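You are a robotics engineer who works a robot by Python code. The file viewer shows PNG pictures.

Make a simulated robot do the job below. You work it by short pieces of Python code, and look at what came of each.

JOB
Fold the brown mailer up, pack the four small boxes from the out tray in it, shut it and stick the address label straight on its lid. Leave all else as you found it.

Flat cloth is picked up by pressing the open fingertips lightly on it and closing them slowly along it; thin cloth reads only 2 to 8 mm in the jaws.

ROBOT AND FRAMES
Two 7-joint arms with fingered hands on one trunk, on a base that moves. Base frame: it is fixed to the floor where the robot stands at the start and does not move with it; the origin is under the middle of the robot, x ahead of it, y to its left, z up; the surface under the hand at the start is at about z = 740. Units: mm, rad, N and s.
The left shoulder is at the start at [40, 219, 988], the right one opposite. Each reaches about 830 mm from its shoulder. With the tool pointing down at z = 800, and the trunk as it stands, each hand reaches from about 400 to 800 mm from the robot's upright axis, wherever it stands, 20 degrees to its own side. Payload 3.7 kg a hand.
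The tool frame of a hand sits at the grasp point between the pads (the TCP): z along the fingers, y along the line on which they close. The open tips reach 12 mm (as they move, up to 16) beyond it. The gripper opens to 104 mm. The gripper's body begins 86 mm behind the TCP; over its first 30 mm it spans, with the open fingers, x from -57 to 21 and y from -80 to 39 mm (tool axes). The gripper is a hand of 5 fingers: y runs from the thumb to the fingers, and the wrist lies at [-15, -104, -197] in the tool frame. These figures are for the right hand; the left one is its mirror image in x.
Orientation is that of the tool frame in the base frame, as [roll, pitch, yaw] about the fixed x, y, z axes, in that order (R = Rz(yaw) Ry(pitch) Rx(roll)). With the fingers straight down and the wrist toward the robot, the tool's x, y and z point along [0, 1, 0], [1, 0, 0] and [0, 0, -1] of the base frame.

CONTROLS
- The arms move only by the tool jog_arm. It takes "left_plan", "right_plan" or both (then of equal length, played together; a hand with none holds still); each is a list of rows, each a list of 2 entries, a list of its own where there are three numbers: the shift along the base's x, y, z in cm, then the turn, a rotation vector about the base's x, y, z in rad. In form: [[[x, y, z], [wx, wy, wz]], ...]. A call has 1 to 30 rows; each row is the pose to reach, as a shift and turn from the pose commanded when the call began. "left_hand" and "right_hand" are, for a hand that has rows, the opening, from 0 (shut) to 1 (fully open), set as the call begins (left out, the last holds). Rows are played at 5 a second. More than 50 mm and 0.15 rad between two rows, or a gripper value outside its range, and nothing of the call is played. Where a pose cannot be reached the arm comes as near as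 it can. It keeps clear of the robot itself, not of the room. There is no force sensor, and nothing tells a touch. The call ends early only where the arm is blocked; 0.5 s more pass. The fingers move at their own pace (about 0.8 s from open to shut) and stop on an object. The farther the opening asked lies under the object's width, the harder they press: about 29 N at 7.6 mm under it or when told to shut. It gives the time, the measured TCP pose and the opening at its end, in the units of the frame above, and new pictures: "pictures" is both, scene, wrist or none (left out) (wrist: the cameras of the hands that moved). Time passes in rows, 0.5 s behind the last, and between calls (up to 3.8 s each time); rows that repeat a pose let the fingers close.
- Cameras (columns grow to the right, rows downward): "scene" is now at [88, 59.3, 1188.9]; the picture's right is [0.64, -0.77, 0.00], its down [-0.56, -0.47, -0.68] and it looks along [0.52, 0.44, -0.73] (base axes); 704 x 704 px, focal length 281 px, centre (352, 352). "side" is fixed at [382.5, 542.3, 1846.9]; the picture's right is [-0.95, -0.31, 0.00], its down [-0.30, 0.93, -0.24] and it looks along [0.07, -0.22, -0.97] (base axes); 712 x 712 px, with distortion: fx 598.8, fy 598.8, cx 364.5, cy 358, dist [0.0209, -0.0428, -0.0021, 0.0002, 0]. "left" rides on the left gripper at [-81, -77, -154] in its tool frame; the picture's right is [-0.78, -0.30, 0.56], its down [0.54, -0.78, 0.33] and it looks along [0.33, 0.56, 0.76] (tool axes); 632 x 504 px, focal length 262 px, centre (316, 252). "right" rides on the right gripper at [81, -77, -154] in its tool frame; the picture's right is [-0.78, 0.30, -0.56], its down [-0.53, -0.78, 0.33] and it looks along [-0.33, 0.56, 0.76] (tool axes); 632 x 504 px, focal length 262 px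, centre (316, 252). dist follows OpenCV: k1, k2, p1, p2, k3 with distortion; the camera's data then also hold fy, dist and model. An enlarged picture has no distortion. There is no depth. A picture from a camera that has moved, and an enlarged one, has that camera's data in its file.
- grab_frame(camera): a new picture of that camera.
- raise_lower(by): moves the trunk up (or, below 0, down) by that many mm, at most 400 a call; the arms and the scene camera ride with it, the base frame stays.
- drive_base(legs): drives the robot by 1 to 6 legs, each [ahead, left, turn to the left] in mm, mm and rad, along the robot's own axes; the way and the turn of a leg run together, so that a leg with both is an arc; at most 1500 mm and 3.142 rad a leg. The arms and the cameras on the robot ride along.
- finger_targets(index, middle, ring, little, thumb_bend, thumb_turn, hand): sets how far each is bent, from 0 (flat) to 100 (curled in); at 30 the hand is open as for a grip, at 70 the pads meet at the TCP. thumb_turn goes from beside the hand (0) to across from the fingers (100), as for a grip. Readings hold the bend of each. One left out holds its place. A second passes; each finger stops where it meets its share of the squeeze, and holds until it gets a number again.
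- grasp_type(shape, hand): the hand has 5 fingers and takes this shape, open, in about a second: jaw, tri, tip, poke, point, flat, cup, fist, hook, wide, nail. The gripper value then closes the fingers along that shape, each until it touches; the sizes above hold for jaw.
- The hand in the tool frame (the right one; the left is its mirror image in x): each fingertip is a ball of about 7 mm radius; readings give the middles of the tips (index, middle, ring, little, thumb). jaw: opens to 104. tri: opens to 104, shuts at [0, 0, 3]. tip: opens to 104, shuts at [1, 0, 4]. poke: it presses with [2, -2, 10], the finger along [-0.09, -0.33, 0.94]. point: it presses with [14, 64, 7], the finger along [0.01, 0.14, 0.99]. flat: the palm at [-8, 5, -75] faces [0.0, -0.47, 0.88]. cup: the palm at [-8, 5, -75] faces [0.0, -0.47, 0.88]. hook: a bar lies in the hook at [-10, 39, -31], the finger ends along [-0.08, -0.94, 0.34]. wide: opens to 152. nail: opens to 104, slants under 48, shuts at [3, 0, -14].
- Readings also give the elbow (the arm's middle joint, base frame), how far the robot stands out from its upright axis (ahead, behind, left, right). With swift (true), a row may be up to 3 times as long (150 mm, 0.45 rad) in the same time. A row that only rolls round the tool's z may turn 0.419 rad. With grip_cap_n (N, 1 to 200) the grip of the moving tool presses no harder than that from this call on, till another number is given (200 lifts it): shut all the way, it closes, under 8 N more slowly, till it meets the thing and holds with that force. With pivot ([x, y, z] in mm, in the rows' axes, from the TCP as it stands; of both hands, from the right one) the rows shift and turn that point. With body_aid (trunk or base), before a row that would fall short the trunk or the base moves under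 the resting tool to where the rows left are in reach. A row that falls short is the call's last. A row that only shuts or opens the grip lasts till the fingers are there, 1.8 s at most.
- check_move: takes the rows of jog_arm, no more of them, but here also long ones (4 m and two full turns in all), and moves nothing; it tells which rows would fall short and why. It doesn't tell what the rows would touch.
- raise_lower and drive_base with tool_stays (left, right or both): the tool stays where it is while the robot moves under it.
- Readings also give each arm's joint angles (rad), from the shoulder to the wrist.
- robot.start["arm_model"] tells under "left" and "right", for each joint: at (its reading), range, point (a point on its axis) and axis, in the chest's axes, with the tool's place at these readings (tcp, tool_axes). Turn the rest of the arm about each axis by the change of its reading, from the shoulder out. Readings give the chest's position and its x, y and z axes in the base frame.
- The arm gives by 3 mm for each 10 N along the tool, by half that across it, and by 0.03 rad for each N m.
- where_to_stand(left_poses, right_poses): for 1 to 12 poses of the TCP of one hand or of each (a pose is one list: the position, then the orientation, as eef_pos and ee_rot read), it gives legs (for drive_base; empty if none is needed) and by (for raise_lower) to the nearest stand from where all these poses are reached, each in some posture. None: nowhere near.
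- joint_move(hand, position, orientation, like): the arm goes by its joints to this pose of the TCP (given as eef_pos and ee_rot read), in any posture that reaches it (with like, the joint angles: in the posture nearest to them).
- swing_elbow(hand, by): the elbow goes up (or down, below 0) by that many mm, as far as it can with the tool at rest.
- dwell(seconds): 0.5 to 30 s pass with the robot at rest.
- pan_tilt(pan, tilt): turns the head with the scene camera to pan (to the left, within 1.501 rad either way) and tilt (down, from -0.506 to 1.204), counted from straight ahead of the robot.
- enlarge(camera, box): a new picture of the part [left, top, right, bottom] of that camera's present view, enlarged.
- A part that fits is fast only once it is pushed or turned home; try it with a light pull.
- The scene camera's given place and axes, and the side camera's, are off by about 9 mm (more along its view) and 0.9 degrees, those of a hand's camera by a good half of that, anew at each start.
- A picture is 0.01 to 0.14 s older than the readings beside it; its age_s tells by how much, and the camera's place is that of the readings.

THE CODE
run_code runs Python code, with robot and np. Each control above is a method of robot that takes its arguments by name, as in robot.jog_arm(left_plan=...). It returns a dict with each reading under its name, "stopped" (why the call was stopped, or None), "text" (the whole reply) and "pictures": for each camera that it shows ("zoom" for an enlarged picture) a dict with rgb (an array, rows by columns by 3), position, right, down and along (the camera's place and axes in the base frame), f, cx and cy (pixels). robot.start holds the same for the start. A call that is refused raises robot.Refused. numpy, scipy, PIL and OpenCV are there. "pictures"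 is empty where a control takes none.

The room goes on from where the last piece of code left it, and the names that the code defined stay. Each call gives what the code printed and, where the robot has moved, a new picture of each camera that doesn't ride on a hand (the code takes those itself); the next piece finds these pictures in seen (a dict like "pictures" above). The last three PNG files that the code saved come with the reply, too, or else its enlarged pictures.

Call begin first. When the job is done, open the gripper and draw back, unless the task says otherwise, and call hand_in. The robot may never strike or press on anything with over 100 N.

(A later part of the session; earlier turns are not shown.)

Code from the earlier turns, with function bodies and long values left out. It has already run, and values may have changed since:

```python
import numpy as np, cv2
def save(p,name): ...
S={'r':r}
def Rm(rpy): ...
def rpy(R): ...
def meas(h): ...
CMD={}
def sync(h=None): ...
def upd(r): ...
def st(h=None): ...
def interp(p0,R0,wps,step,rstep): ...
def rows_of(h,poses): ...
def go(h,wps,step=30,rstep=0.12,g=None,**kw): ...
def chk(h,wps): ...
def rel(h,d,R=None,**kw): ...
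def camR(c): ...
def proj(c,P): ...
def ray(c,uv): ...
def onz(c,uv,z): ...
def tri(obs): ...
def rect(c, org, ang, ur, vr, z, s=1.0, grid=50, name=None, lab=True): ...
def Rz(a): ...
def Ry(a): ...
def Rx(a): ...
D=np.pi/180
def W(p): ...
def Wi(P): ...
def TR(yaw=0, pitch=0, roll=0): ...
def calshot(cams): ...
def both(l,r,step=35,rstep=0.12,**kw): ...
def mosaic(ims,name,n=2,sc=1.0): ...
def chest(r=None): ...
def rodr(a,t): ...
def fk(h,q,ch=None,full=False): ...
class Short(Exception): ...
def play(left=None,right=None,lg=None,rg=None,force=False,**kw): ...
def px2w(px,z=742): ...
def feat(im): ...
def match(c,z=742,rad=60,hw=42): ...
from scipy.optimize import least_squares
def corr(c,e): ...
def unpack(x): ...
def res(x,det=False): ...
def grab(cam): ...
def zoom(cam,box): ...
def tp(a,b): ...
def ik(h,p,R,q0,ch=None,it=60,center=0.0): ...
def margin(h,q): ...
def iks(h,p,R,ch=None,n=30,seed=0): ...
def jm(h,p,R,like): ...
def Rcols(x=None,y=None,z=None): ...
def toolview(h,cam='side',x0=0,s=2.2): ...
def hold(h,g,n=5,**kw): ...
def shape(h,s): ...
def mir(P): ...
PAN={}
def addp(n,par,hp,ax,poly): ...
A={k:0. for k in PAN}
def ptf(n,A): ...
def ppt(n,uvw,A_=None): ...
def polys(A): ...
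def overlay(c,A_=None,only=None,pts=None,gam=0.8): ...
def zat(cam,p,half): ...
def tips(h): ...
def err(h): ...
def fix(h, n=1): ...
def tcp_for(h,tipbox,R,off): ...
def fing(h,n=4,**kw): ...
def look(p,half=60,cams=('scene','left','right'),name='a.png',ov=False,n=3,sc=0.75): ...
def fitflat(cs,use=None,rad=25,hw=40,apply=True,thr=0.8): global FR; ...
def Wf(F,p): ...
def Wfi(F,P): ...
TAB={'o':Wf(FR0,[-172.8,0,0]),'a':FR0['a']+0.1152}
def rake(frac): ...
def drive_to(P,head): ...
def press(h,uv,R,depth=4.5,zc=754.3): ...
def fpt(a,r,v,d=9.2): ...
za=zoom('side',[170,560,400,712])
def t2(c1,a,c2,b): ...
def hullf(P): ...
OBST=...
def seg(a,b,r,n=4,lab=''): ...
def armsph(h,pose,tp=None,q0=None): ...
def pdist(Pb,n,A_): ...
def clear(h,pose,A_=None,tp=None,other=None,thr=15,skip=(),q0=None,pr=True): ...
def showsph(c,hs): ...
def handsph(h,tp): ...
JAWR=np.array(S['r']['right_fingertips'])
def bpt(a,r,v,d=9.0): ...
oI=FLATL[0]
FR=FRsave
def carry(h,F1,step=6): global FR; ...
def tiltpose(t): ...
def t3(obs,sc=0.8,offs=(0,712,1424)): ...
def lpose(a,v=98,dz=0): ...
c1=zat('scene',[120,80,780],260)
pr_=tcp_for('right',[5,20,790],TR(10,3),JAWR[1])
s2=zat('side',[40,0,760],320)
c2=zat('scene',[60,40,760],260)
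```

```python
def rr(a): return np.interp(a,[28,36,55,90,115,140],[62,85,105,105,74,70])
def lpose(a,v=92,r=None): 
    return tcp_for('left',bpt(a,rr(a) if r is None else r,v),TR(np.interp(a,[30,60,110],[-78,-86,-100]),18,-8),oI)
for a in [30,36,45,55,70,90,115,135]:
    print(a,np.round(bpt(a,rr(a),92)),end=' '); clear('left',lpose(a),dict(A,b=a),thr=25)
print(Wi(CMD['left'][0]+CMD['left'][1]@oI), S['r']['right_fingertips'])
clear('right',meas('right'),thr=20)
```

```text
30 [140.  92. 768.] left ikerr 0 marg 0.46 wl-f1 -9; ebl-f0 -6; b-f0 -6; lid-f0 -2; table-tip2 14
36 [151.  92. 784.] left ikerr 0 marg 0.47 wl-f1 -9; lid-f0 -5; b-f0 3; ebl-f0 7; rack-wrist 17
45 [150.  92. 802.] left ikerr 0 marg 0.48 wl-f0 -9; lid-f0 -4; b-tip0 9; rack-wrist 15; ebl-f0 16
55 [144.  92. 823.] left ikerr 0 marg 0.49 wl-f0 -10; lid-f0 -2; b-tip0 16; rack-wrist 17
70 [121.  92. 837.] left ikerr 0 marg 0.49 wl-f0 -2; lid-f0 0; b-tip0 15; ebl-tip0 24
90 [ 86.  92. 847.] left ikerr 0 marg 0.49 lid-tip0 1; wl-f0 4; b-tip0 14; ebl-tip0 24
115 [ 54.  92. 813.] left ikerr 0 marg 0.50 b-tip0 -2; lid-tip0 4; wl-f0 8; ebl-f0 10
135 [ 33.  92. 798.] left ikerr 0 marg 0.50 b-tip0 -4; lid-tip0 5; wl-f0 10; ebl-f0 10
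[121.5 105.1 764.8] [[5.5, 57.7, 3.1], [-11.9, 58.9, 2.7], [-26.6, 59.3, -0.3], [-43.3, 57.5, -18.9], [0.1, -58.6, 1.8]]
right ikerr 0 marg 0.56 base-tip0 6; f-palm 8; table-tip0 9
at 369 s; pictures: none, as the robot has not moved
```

```python
go('left',[lpose(a) for a in range(30,61,3)],step=8); print(err('left'),tips('left')[0],np.round(bpt(60,rr(60),92)),err('right'),tips('right')[:2,2])
A['b']=58; c1=overlay(zat('scene',[60,20,820],280)); s1=overlay(zat('side',[40,0,800],320))
go('left',[lpose(a) for a in range(63,91,3)],step=8); print(err('left'),tips('left')[0],np.round(bpt(90,rr(90),92)),err('right'),tips('right')[:2,2])
s2=zat('side',[40,0,800],320); fitflat([s2],use=[10,11,12,16,17,18,19],rad=25)
A['b']=86; c2=overlay(zat('scene',[60,20,850],280))
mosaic([c1,s1,c2,overlay(s2)],'a.png',n=2,sc=0.85)
```

```text
[ 1.2  2.7 -0.7] [139.8  96.8 818.5] [137.  92. 828.] [ 5.1 -3.3 12.5] [760.3 759.3]
[-0.6  0.7  2.1] [ 89.1  93.3 846.2] [ 86.  92. 847.] [-0.8 -1.5  5.6] [752.  749.1]
fit n 6 shift [-5.8  1. ] deg -0.82 med res 0.24
at 376 s; pictures: scene, side, a.png
```

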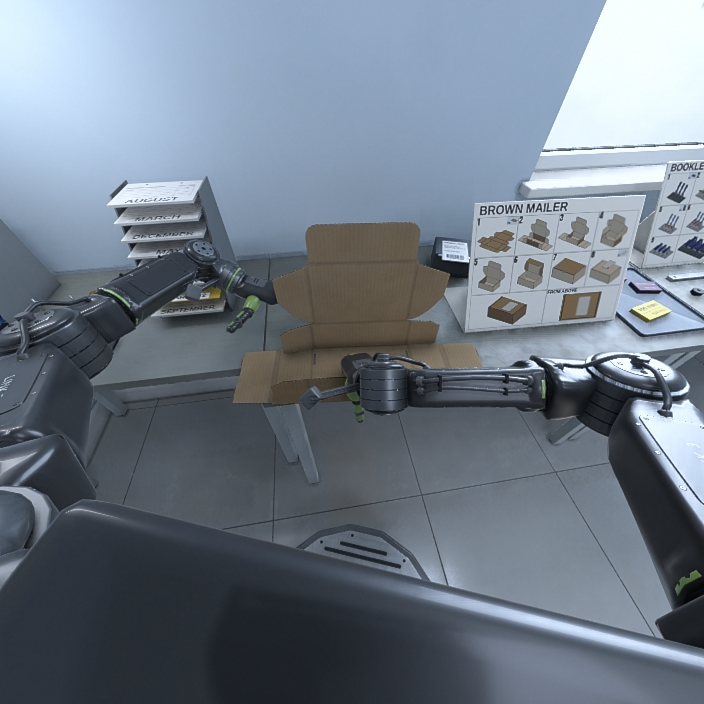

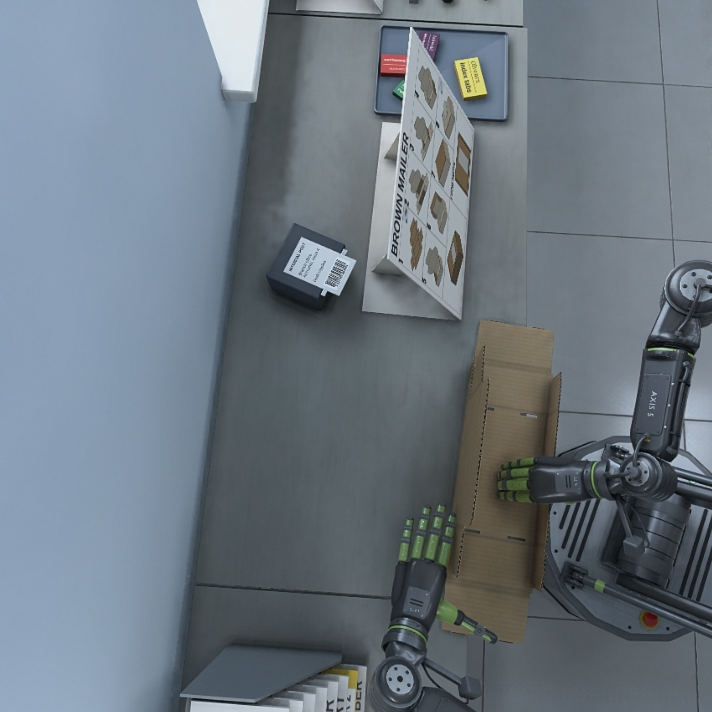

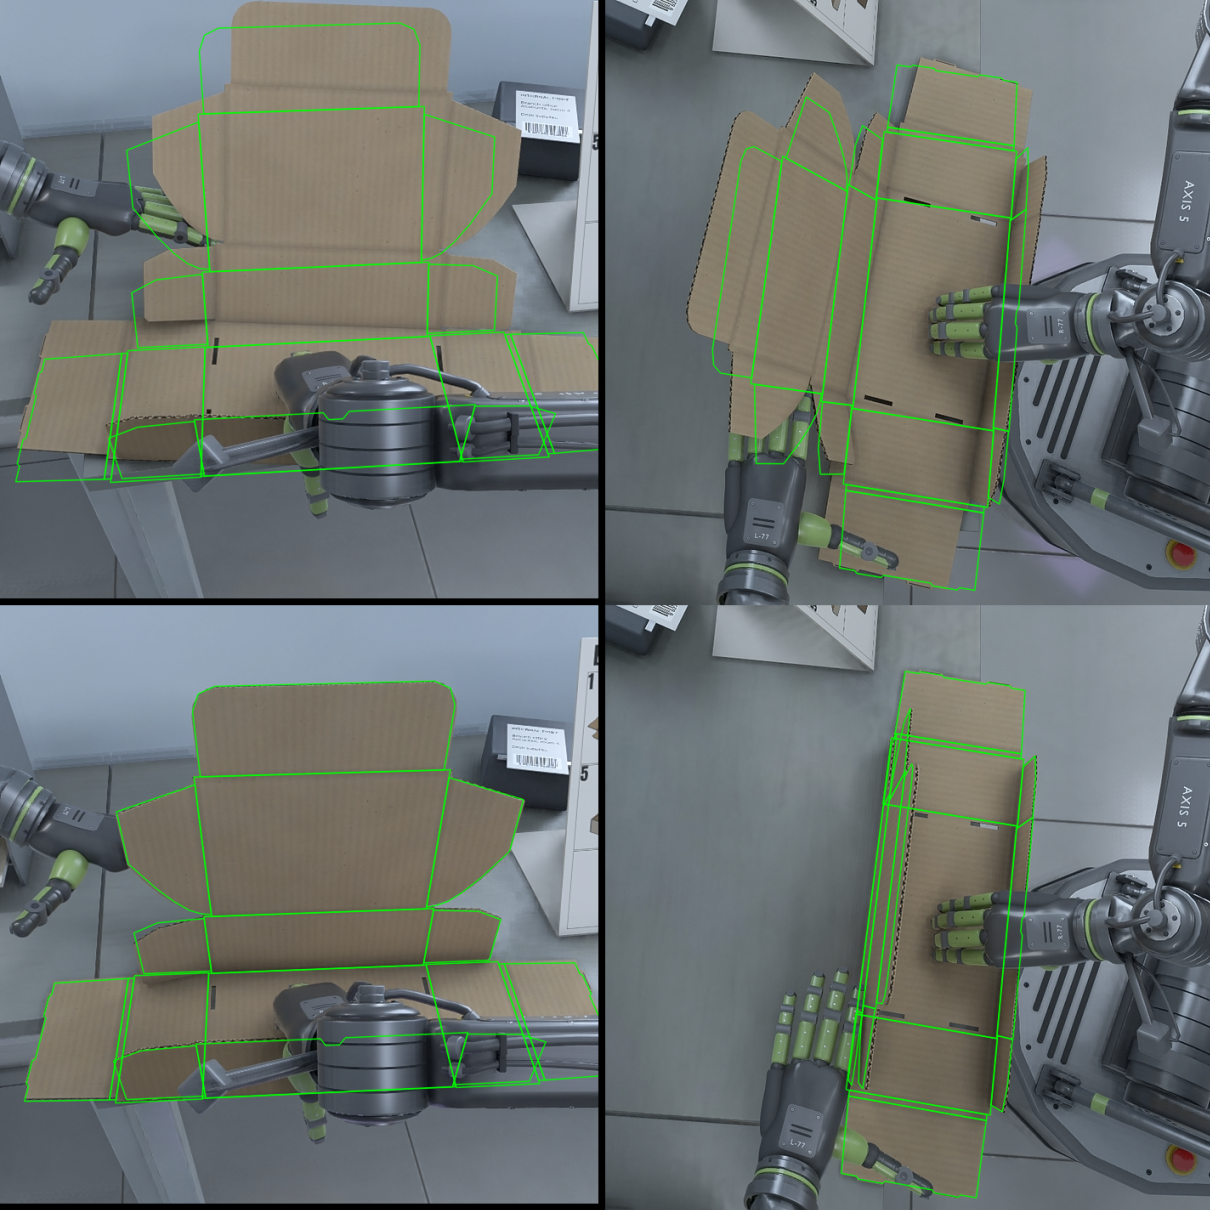

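```python
def rr(a): return np.interp(a,[55,90,115,140],[108,105,92,88])
def lpose(a,v=88,r=None,d=9): 
    return tcp_for('left',bpt(a,rr(a) if r is None else r,v,d),TR(np.interp(a,[50,70,110],[-88,-96,-102]),20,-8),oI)
for a in [55,65,75]: clear('left',lpose(a,r=125),dict(A,b=a),thr=20)
go('left',[lpose(85),lpose(78,r=112),lpose(68,r=122),lpose(60,r=125)],step=8)
go('left',lpose(55,r=125),step=8)
rel('right',[0,0,15],step=6)
s2=zat('side',[40,0,800],320); fitflat([s2],use=[10,11,12,16,17,18,19],rad=25); print(Wfi(TAB,FR['o']),(FR['a']-TAB['a'])/D)
Rh=TR(6,4)
for a in (120,135): clear('right',tcp_for('right',[-3,72,750],Rh,JAWR[1]),dict(A,b=a,lid=5),thr=25,other=armsph('left',lpose(a)))
go('right',[tcp_for('right',[-3,72,763],Rh,JAWR[1])],step=12); go('right',tcp_for('right',[-3,72,742],Rh,JAWR[1]),step=5); print(err('right'),tips('right'))
A['b']=52; mosaic([overlay(zat('scene',[60,20,850],280)),overlay(zat('side',[40,0,800],320))],'a.png')
```

```text
left ikerr 0 marg 0.25 rack-wrist -10; wl-f0 -7; lid-f0 -1
left ikerr 0 marg 0.37 rack-wrist -4; wl-f0 0; lid-f0 2
left ikerr 0 marg 0.45 lid-tip0 4; wl-f0 6; rack-wrist 8
fit n 7 shift [-1.9 -0.8] deg 0.89 med res 0.31
[ 43.  -28.5   0. ] -4.938288663489021
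right ikerr 0 marg 0.47 base-tip1 -2; table-tip1 2; f-palm 3; sl-tip0 22
right ikerr 0 marg 0.47 t-wrist -22; base-tip1 -2; lid-palm -2; table-tip1 2; f-palm 3; wl-f0 15; b-f3 16; other:tip0-f1 17; sl-tip0 22
[ 0.4 -2.   6.2] [[  -5.8   86.2  750.1]
 [  -2.6   69.9  750.5]
 [  -0.9   53.9  752.2]
 [  -3.    37.4  771.9]
 [-120.4   69.1  739.9]]
at 385 s; pictures: scene, side, a.png
```

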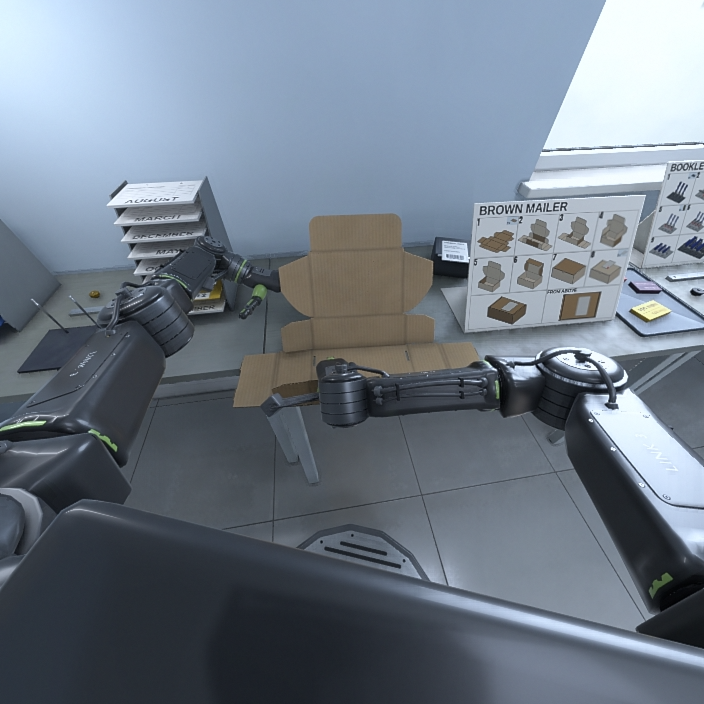

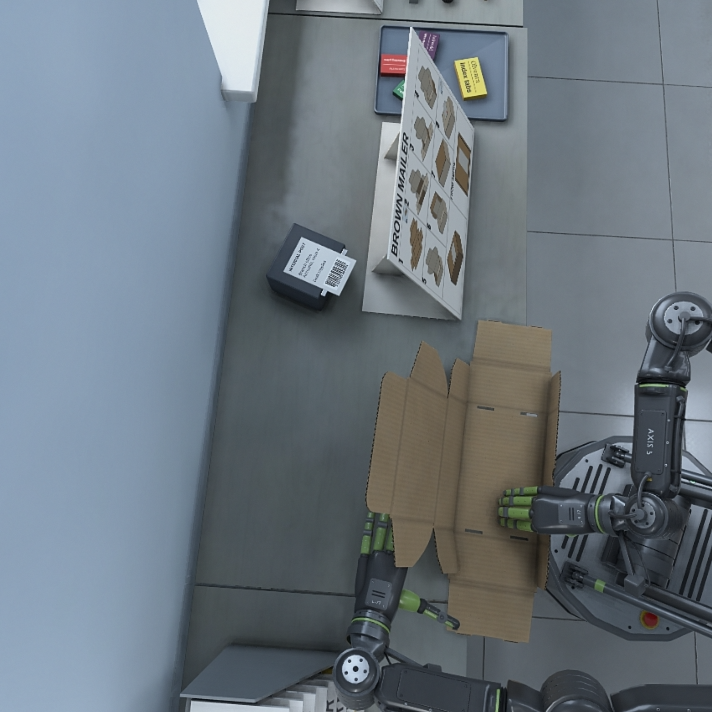

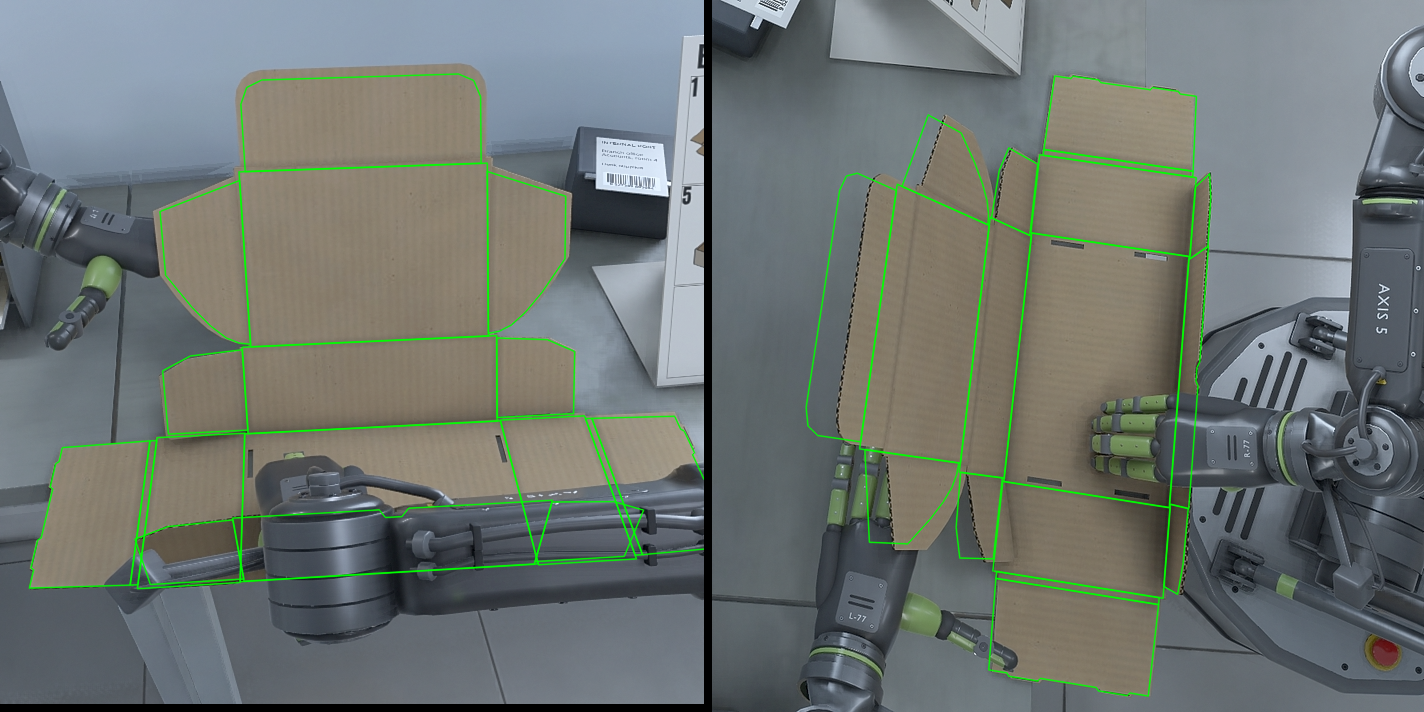

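```python
go('right',tcp_for('right',[-12,72,742],Rh,JAWR[1]),step=4)
def lpose(a,v=88,r=None,d=9): 
    return tcp_for('left',bpt(a,rr(a) if r is None else r,v,d),TR(np.interp(a,[50,70,110],[-80,-88,-102]),20,-8),oI)
go('left',[lpose(60,r=120),lpose(68,r=115),lpose(78,r=110)]+[lpose(a) for a in range(85,121,4)],step=8)
print(err('left'),tips('left')[0],np.round(bpt(117,rr(117),88)),err('right'),tips('right')[:2,2])
zr=zoom('side',[170,560,400,712])
go('left',[lpose(a) for a in range(120,136,3)],step=8)
print(err('left'),tips('left')[0],np.round(bpt(135,rr(135),88)),err('right'),tips('right')[:2,2])
A['b']=130
mosaic([overlay(zat('scene',[0,20,850],280)),overlay(zat('side',[0,0,800],320))],'a.png')
mosaic([za,zr,np.clip(np.abs(za['rgb'].astype(int)-zr['rgb'])*3,0,255).astype(np.uint8)],'b.png',n=3,sc=0.7)
```

```text
[2.  2.5 4.2] [ 50.   87.6 839. ] [ 43.  88. 828.] [ 0.9 -2.2  7.8] [753.1 752.2]
[-1.3  3.   1.8] [ 21.5  89.5 818.3] [ 20.  88. 811.] [ 0.1 -1.9  7.7] [752.7 750. ]
at 392 s; pictures: scene, side, a.png, b.png
```

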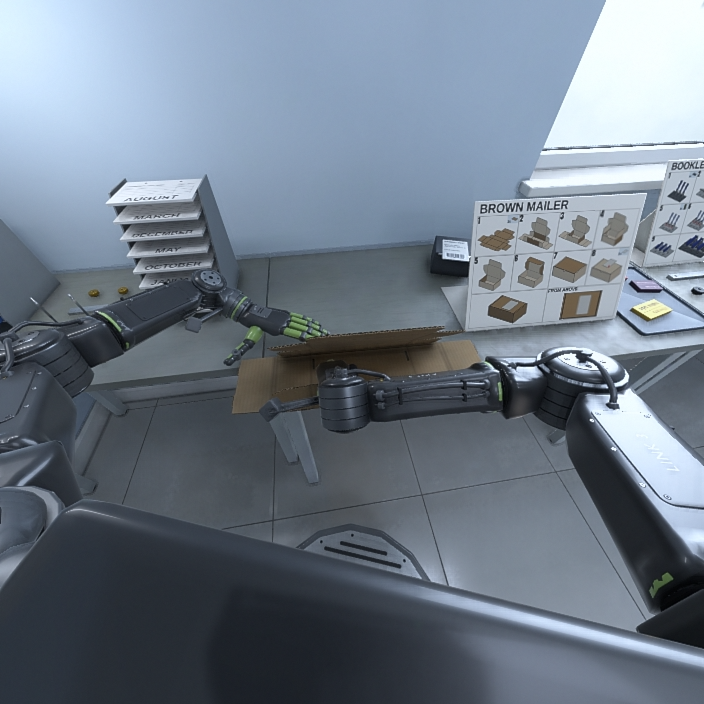

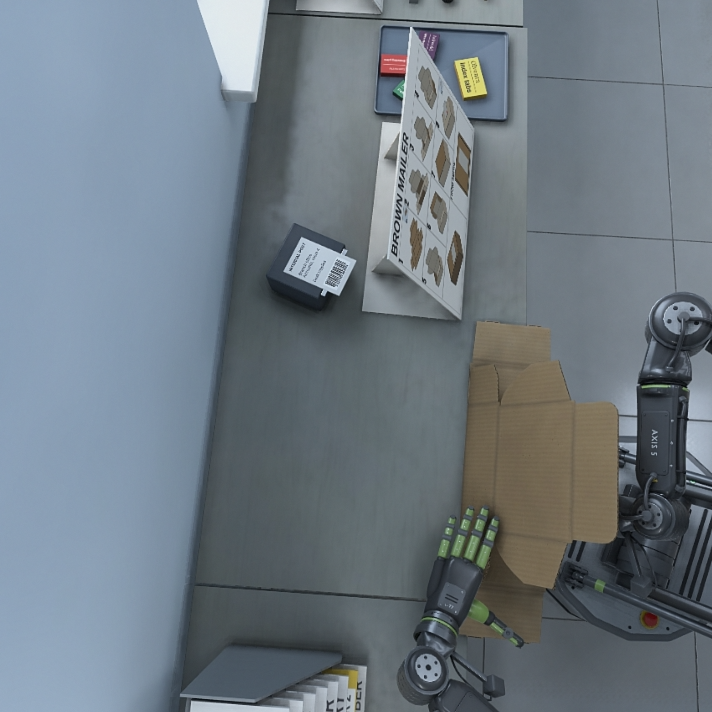

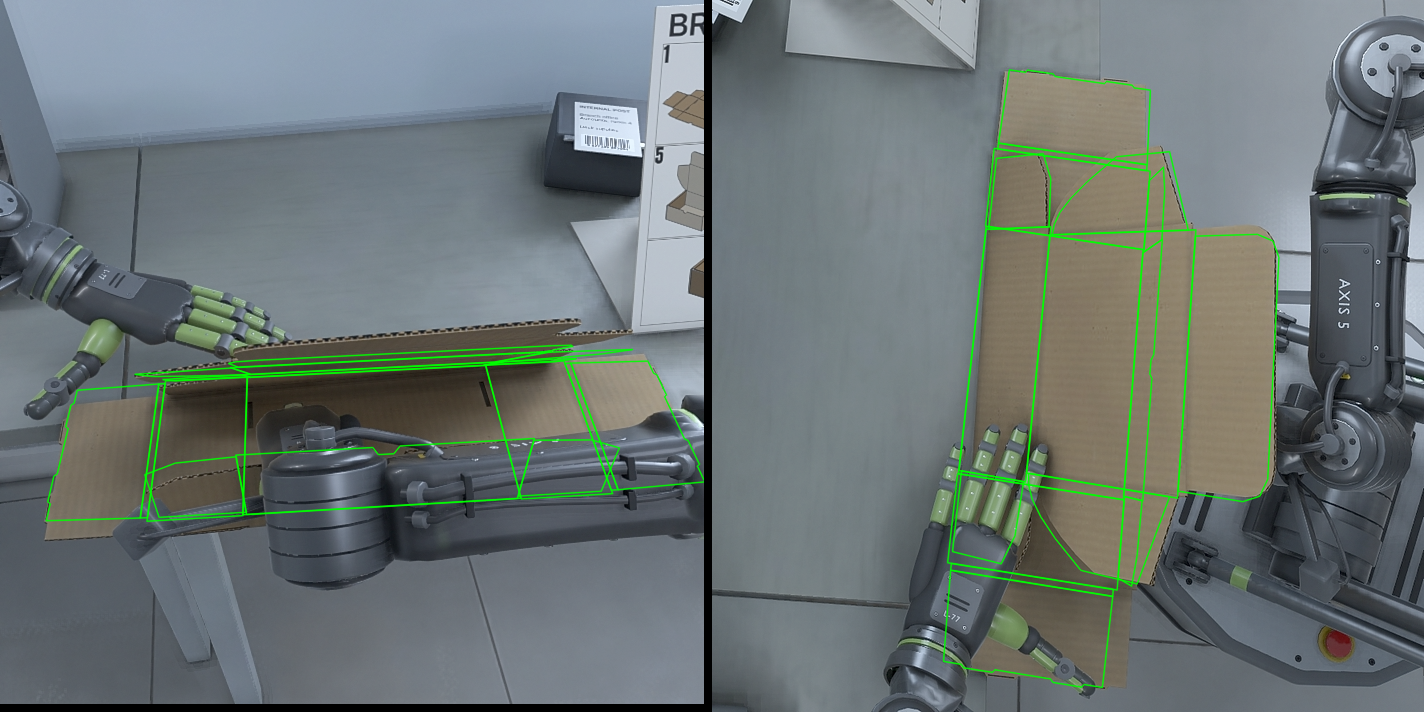

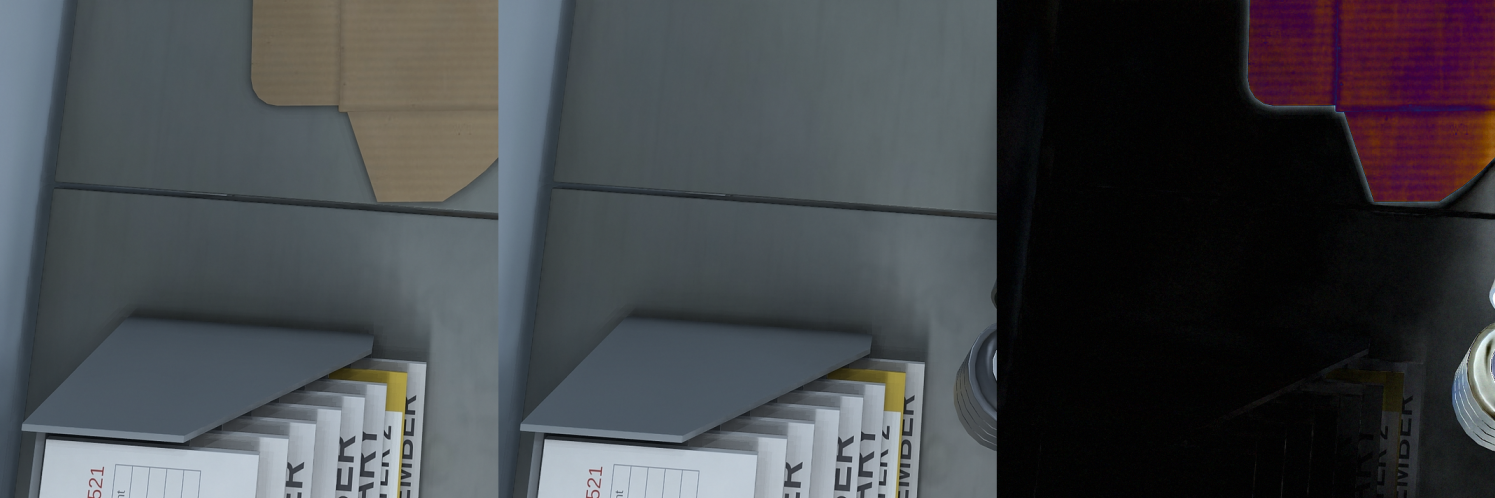

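```python
s2=zat('side',[0,0,800],320)
def fitman(obs,free=(),pose=True,pr=True):
    # obs: (panel,(u,v) flat, cam, pixel)
    global FR
    F0=FR; A0=dict(A)
    def un(x):
        F={'o':Wf(F0,[x[0],x[1],0]),'a':F0['a']+x[2]*D} if pose else F0
        A_=dict(A0)
        for i,n in enumerate(free): A_[n]=A0[n]+x[3+i]
        return F,A_
    def f(x):
        F,A_=un(x); R=[]
        for n,uv,c,px in obs:
            P=Wf(F,ppt(n,[uv[0],uv[1],0],A_)); R.append((proj(c,P)[0]-np.array(px))*np.linalg.norm(P-c['position'])/c['f'])
        return np.r_[np.concatenate(R),x*0.01]
    s=least_squares(f,np.zeros(3+len(free)),loss='soft_l1'); FR,A_=un(s.x); A.update(A_)
    if pr: print('shift',s.x[:3],{n:round(float(A[n]),1) for n in free},'res',np.round(np.abs(f(s.x)[:2*len(obs)]).max(),1),'TAB',Wfi(TAB,FR['o'])[:2],round((FR['a']-TAB['a'])/D,1))
fitman([('il',(-71.3,280.5),s2,(1126-712,687)),('ir',(-71.3,-280.5),s2,(1146-712,85)),('ir',(71.3,-280.5),s2,(1006-712,71))])
print(tips('left')[0],tips('right')[:3], bpt(133,88,88))
go('right',(CMD['right'][0]+[0,0,-2],None))
go('left',[lpose(a) for a in range(133,142,2)],step=5)
print(err('left'),tips('left')[0],np.round(bpt(141,rr(141),88)),err('right'),tips('right')[:2,2])
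A['b']=133
mosaic([overlay(zat('scene',[0,20,850],280)),overlay(zat('side',[0,0,800],320))],'a.png')
go('left',[lpose(a) for a in range(135,74,-5)],step=8)
s2=zat('side',[0,0,800],320); fitflat([s2],use=[10,11,12,16,17,18,19],rad=25);A['b']=90
mosaic([overlay(zat('scene',[0,20,850],280)),overlay(s2)],'b.png')
```

```text
shift [-8.4 -1.3  2.5] {} res 1.4 TAB [ 34.5 -29.1] -2.4
[ 33.9  89.3 818.3] [[ -1.6  88.4 752.7]
 [ -3.2  70.5 750. ]
 [  0.7  55.4 754.4]] [np.float64(23.26632762907268), 88, np.float64(812.2971109830494)]
[-0.3  1.8  2.4] [ 18.7  88.8 809.6] [ 14.  88. 804.] [-0.5  0.2  7.2] [750.3 750.1]
fit n 3 shift [0.4 2.2] deg 0.13 med res 0.25
at 402 s; pictures: scene, side, a.png, b.png
```

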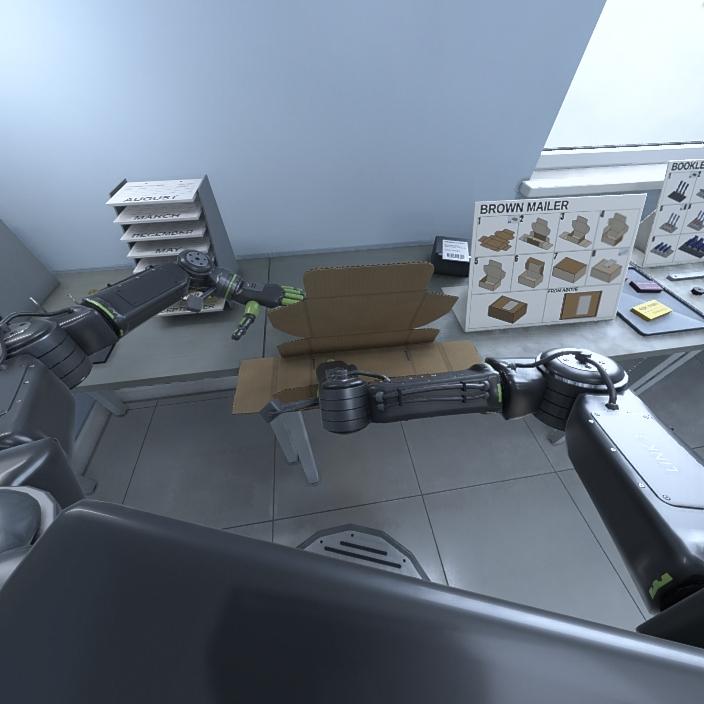

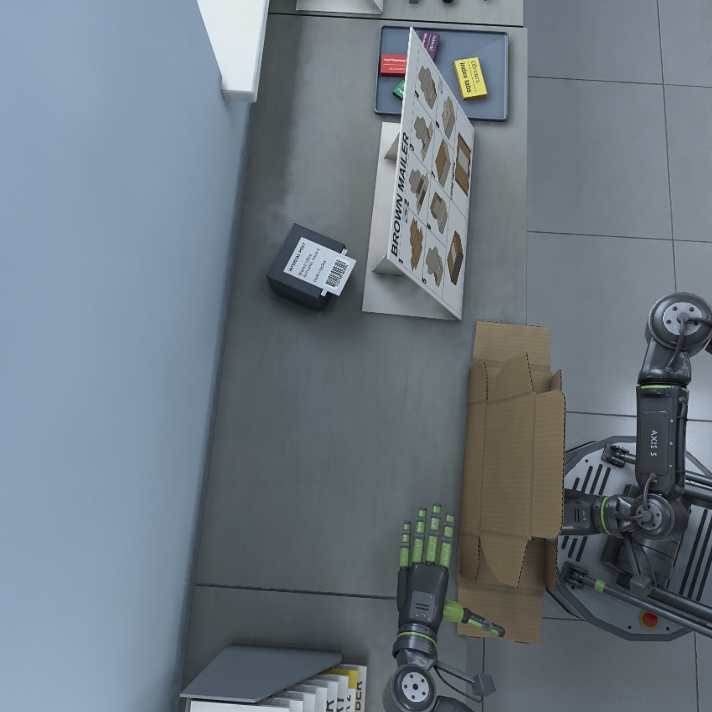

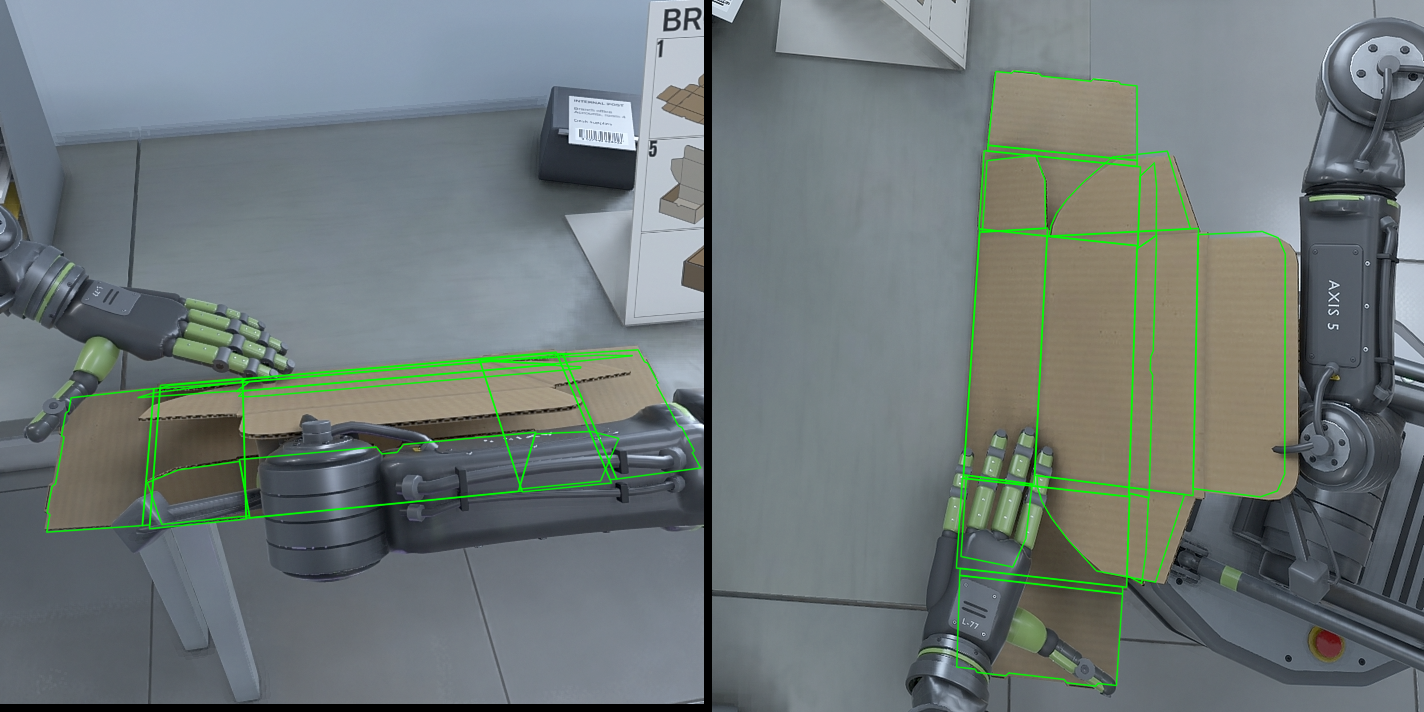

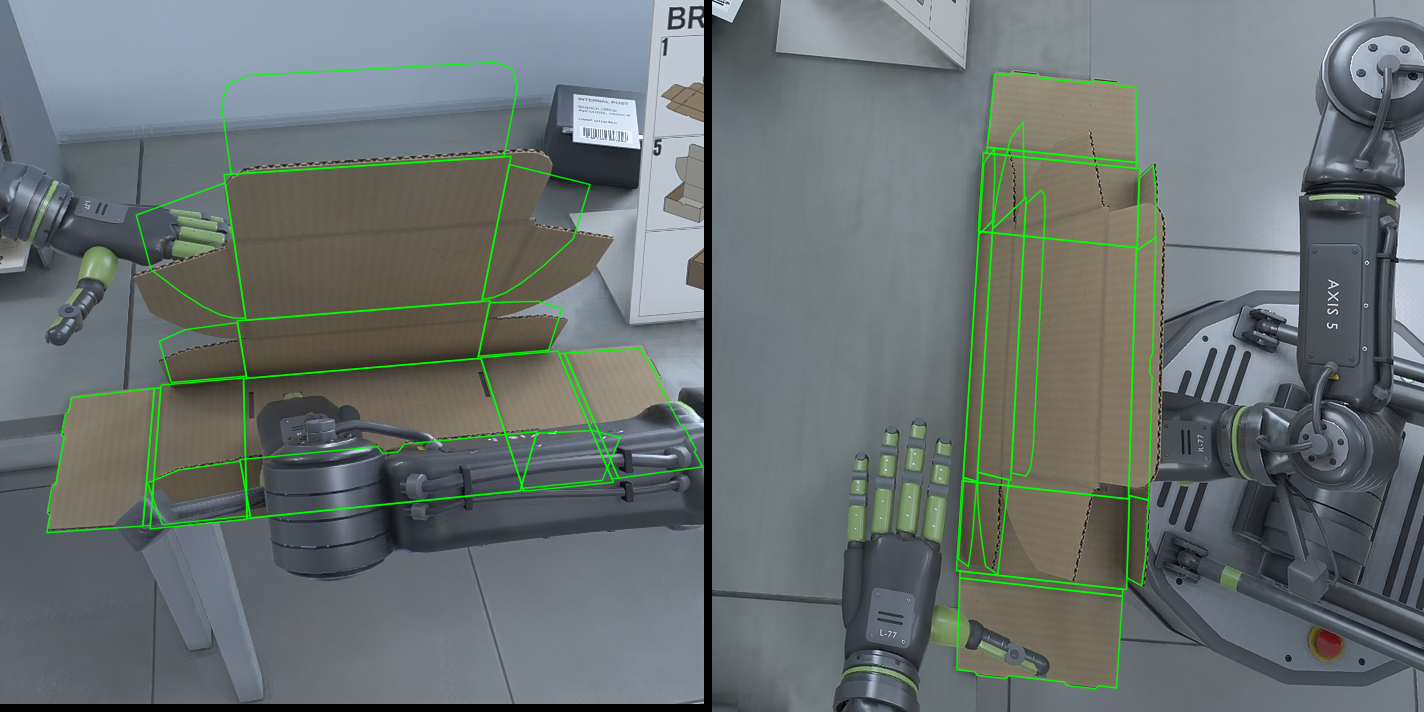

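```python
c2=zat('scene',[0,20,850],280)
fitman([('lid',(304,-107),c2,(531,219)),('wl',(274,176.5),c2,(135,277)),('wr',(274,-176.5),c2,(612,238)),('ebr',(137.5,-186.5),c2,(567,319)),('ebr',(149.5,-161),c2,(549,314)),('wr',(274,-176.5),s2,(1091-712,133)),('wl',(274,176.5),s2,(1074-712,580)),('t',(376.5,-83),c2,(529,150)),('t',(376.5,83),c2,(252,167))],free=('b','lid','t'),pose=False)
def safe(h,poses,A_=None,tp=None,skip=(),lim=6,olim=12,other=True,allow=()):
    # gate: room obstacles >= olim, panels not in skip >= lim
    oh='left' if h=='right' else 'right'; O=armsph(oh,CMD[oh]) if other else None; q=None; worst={}
    for k,ps in enumerate(poses):
        C,r,lab,q,e=armsph(h,ps,tp,q); Ak=A_[k] if isinstance(A_,list) else (A_ or A)
        def rec(n,d,l):
            if n not in worst or d<worst[n][0]: worst[n]=(d,l,k)
        for n,eq in OBST.items():
            d=(C@eq[:,:3].T+eq[:,3]).max(1)-r; i=d.argmin(); rec(n,d[i],lab[i])
        Pb=Wi(C)
        for n in PAN:
            if n in skip: continue
            d=pdist(Pb,n,Ak)-r; i=d.argmin(); rec(n,d[i],lab[i])
        if O is not None:
            d=np.linalg.norm(C[:,None]-O[0][None],axis=2)-r[:,None]-O[1][None]; i,j=np.unravel_index(d.argmin(),d.shape); rec('other',d[i,j],lab[i]+'/'+O[2][j])
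    bad=[n for n,(d,l,k) in worst.items() if n not in allow and d<(lim if n in PAN else (-3 if n.startswith('table') else olim))]
    msg='; '.join('%s-%s %.0f@%d'%(n,l,d,k) for n,(d,l,k) in sorted(worst.items(),key=lambda a:a[1][0]) if d<20)
    return bad,msg
def sgo(h,wps,step=25,rstep=0.1,g=None,A_=None,skip=(),allow=(),lim=4,dry=False,tp=None,**kw):
    if isinstance(wps,tuple): wps=[wps]
    poses=interp(*CMD[h],wps,step,rstep); sub=poses[::max(1,len(poses)//14)]+[poses[-1]]
    bad,msg=safe(h,sub,A_,tp=tp,skip=skip,allow=allow,lim=lim)
    if msg and (bad or dry): print(h,'near:',msg)
    if dry: return
    if bad: raise Short('unsafe '+str(bad))
    return play(**{h:poses,('lg' if h=='left' else 'rg'):g},**kw)
p=Wi(CMD['left'][0]); print(p)
sgo('left',[(W(p+[-5,110,20]),None),(W([0,330,900]),TR(-70,25))])
go('right',[(CMD['right'][0]+[0,0,12],None)],step=6)
sgo('right',[(W([-73,20,802]),TR(0,0))],step=15,allow=('f',)); sgo('right',[(W([-73,-25,802]),TR(0,0))],step=15); print(fix('right'))
hold('right',0.4); hold('right',0.0,n=6,grip_cap_n=20); print(S['r']['right_grip_width'],tips('right'))
carry('right',{'o':Wf(TAB,[56,-6,0]),'a':TAB['a']-1.5*D})
shape('left','point'); upd(robot.dwell(seconds=1.5)); PNTL=np.array(S['r']['left_fingertips']); print(PNTL)
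s2=zat('side',[0,0,800],320); fitflat([s2],use=[10,11,12,16,17,18,19],rad=25); print(Wfi(TAB,FR['o']),(FR['a']-TAB['a'])/D)
mosaic([overlay(zat('scene',[0,20,850],280)),overlay(s2)],'b.png')
```

```text
shift [0. 0. 0.] {'b': 102.5, 'lid': 7.4, 't': -5.2} res 5.8 TAB [ 35.  -26.9] -2.3
[120.7 167.1 784.5]
[ 0.4 -0.4 -2. ]
0.2 [[-69.7 -17.4 796.8]
 [-71.3 -36.1 799. ]
 [-73.7 -53.4 802. ]
 [-71.9 -67.7 813.2]
 [-82.  -23.6 798.7]]
[[-14.2  63.5   0.6]
 [ 10.   -7.6 -56.8]
 [ 24.5 -10.  -62.5]
 [ 36.3  -9.3 -66.9]
 [-18.4  30.9 -26.7]]
fit n 1 shift [ 2.2 -9.9] deg -6.75 med res 0.0
[ 57.9 -16.    0. ] -8.245010941473586
at 423 s; pictures: scene, side, b.png
```

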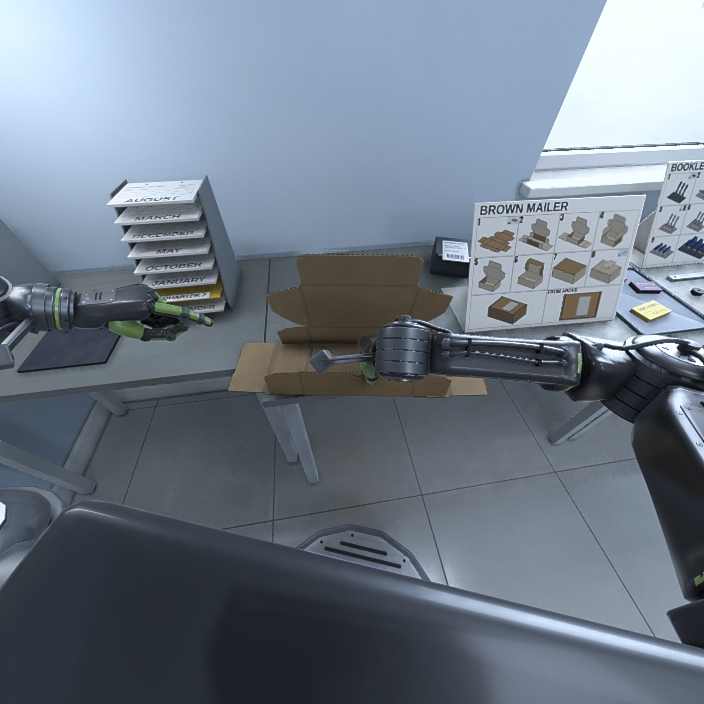

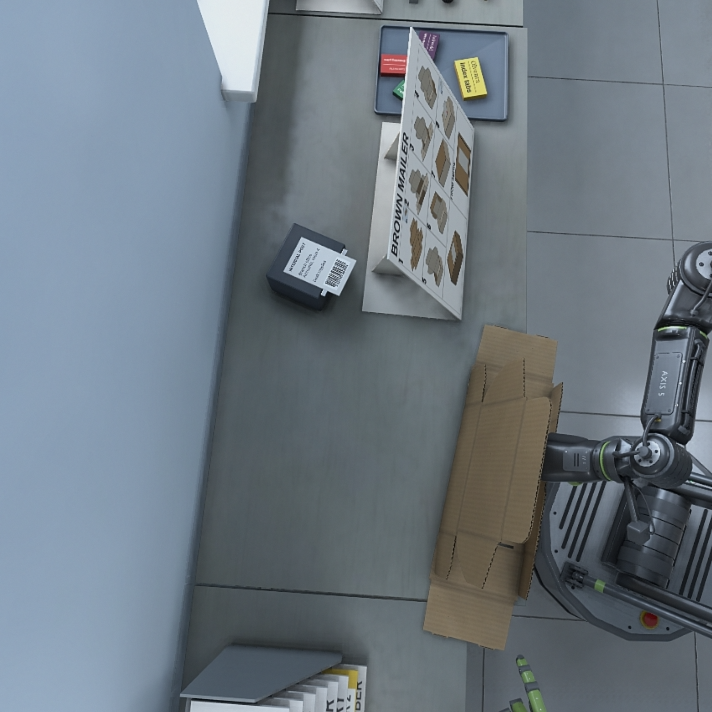

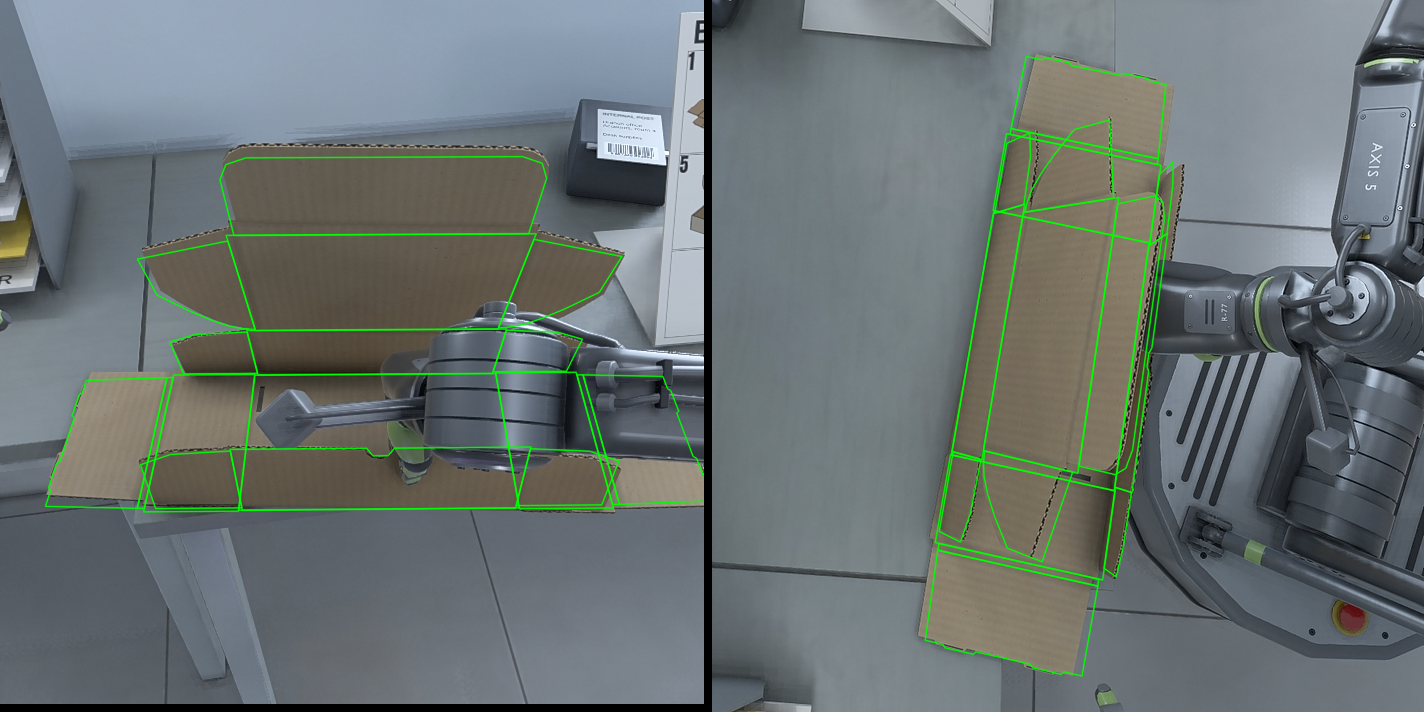

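```python
fitman([('il',(-71.3,280.5),s2,(1075-712,674)),('il',(71.3,280.5),s2,(919-712,635)),('ir',(-71.3,-280.5),s2,(1174-712,86)),('ir',(71.3,-280.5),s2,(1036-712,55))])
pp=CMD['right'][0]; dth=TAB['a']-2*D-FR['a']
carry('right',{'o':pp*[1,1,0]+Rz(dth)@(FR['o']-pp*[1,1,0]),'a':FR['a']+dth})
s2=zat('side',[0,0,800],320); fitflat([s2],use=[10,11,12,16,17,18,19],rad=25); print(Wfi(TAB,FR['o']),(FR['a']-TAB['a'])/D)
oP=PNTL[0]; Rp=TR(-55,42)
def lidpt(a,r,v,d=9): return bpt(a,r,v,-d)
Al=[dict(A,b=a,lid=0) for a in (108,90,70,60)]
for a,Aa in zip((108,90,70,60),Al): print(a,safe('left',[tcp_for('left',lidpt(a,165,50),Rp,oP)],Aa))
sgo('left',[tcp_for('left',[-20,150,910],Rp,oP),tcp_for('left',lidpt(115,165,50),Rp,oP)],dry=True)
save(overlay(s2),'a.png')
```

```text
shift [-1.2 -1.8 -1.5] {} res 0.8 TAB [ 56.5 -17.6] -9.8
fit n 3 shift [ 0.5 -2.5] deg -1.3 med res 0.45
[ 54.6 -10.2   0. ] -3.298136144782391
108 (['lid', 'wl'], 'wl-palm -11@0; lid-tip0 0@0')
90 (['lid', 'wl'], 'wl-f3 -9@0; lid-tip0 0@0')
70 (['lid', 'wl'], 'wl-f3 -4@0; lid-tip0 0@0')
60 (['lid', 'wl'], 'wl-f3 -2@0; lid-tip0 0@0')
left near: wl-f3 12@9
at 425 s; pictures: scene, side, a.png
```

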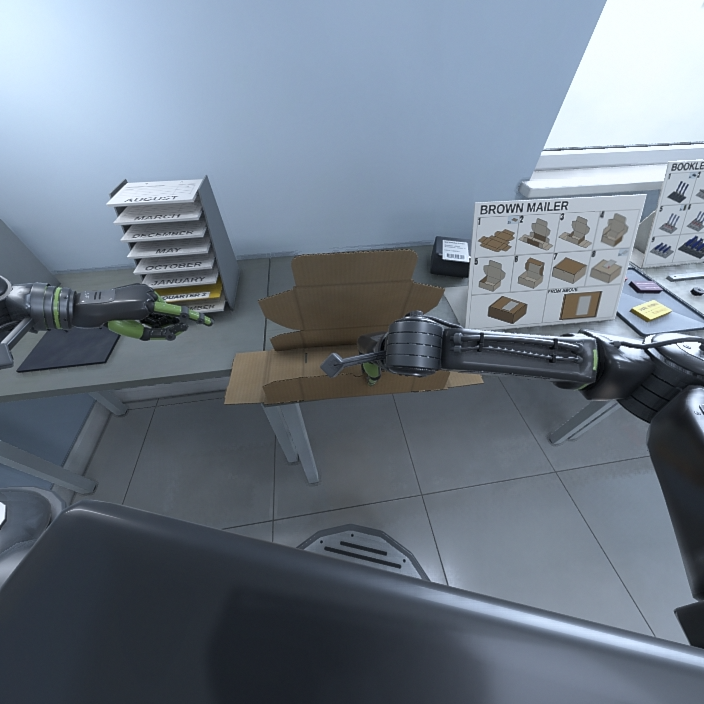

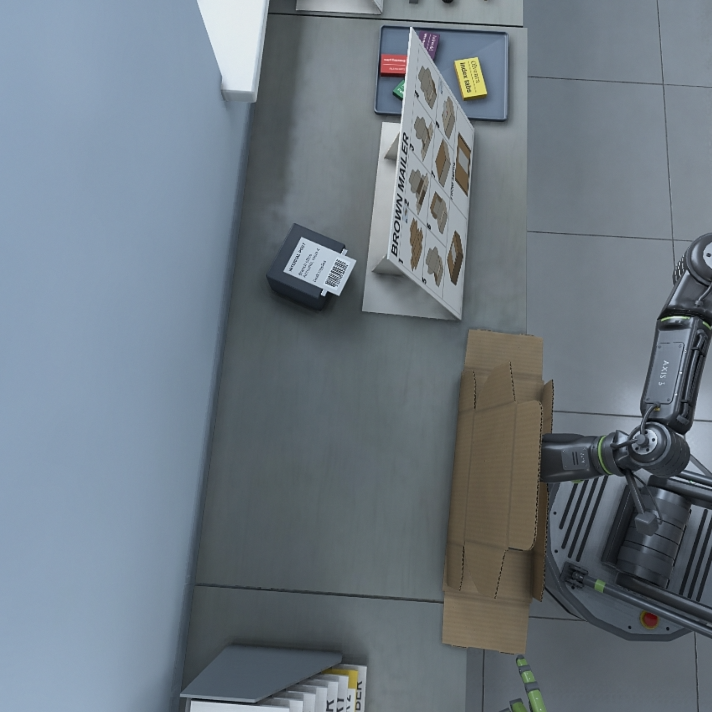

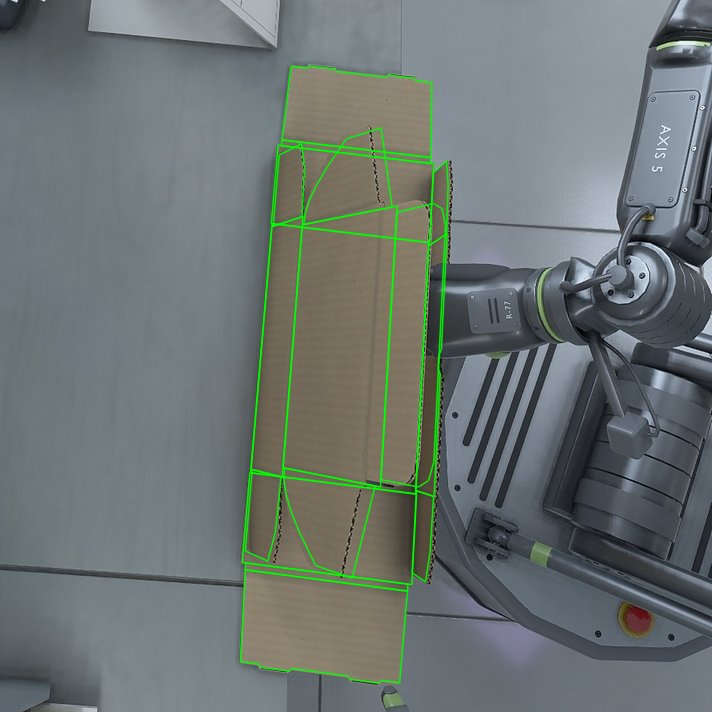

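```python
hold('right',0.5,n=5)
go('right',[(CMD['right'][0]+[0,0,50],None),(W([-130,-120,900]),TR(15,0))])
sa=zoom('side',[400,310,720-160,470+190]); 
sa=zat('side',[0,0,800],320)
upd(robot.dwell(seconds=30)); sb=zat('side',[0,0,800],320)
upd(robot.dwell(seconds=30)); sc_=zat('side',[0,0,800],320)
fitflat([sc_],use=[10,11,12,16,17,18,19],rad=25)
mosaic([overlay(x,only=['f','b','t','wl','wr']) [:,200:520] for x in (sa,sb,sc_)],'a.png',n=3,sc=1.3)
```

```text
fit n 3 shift [-0.1 -0.6] deg 0.14 med res 0.23
at 489 s; pictures: scene, side, a.png
```

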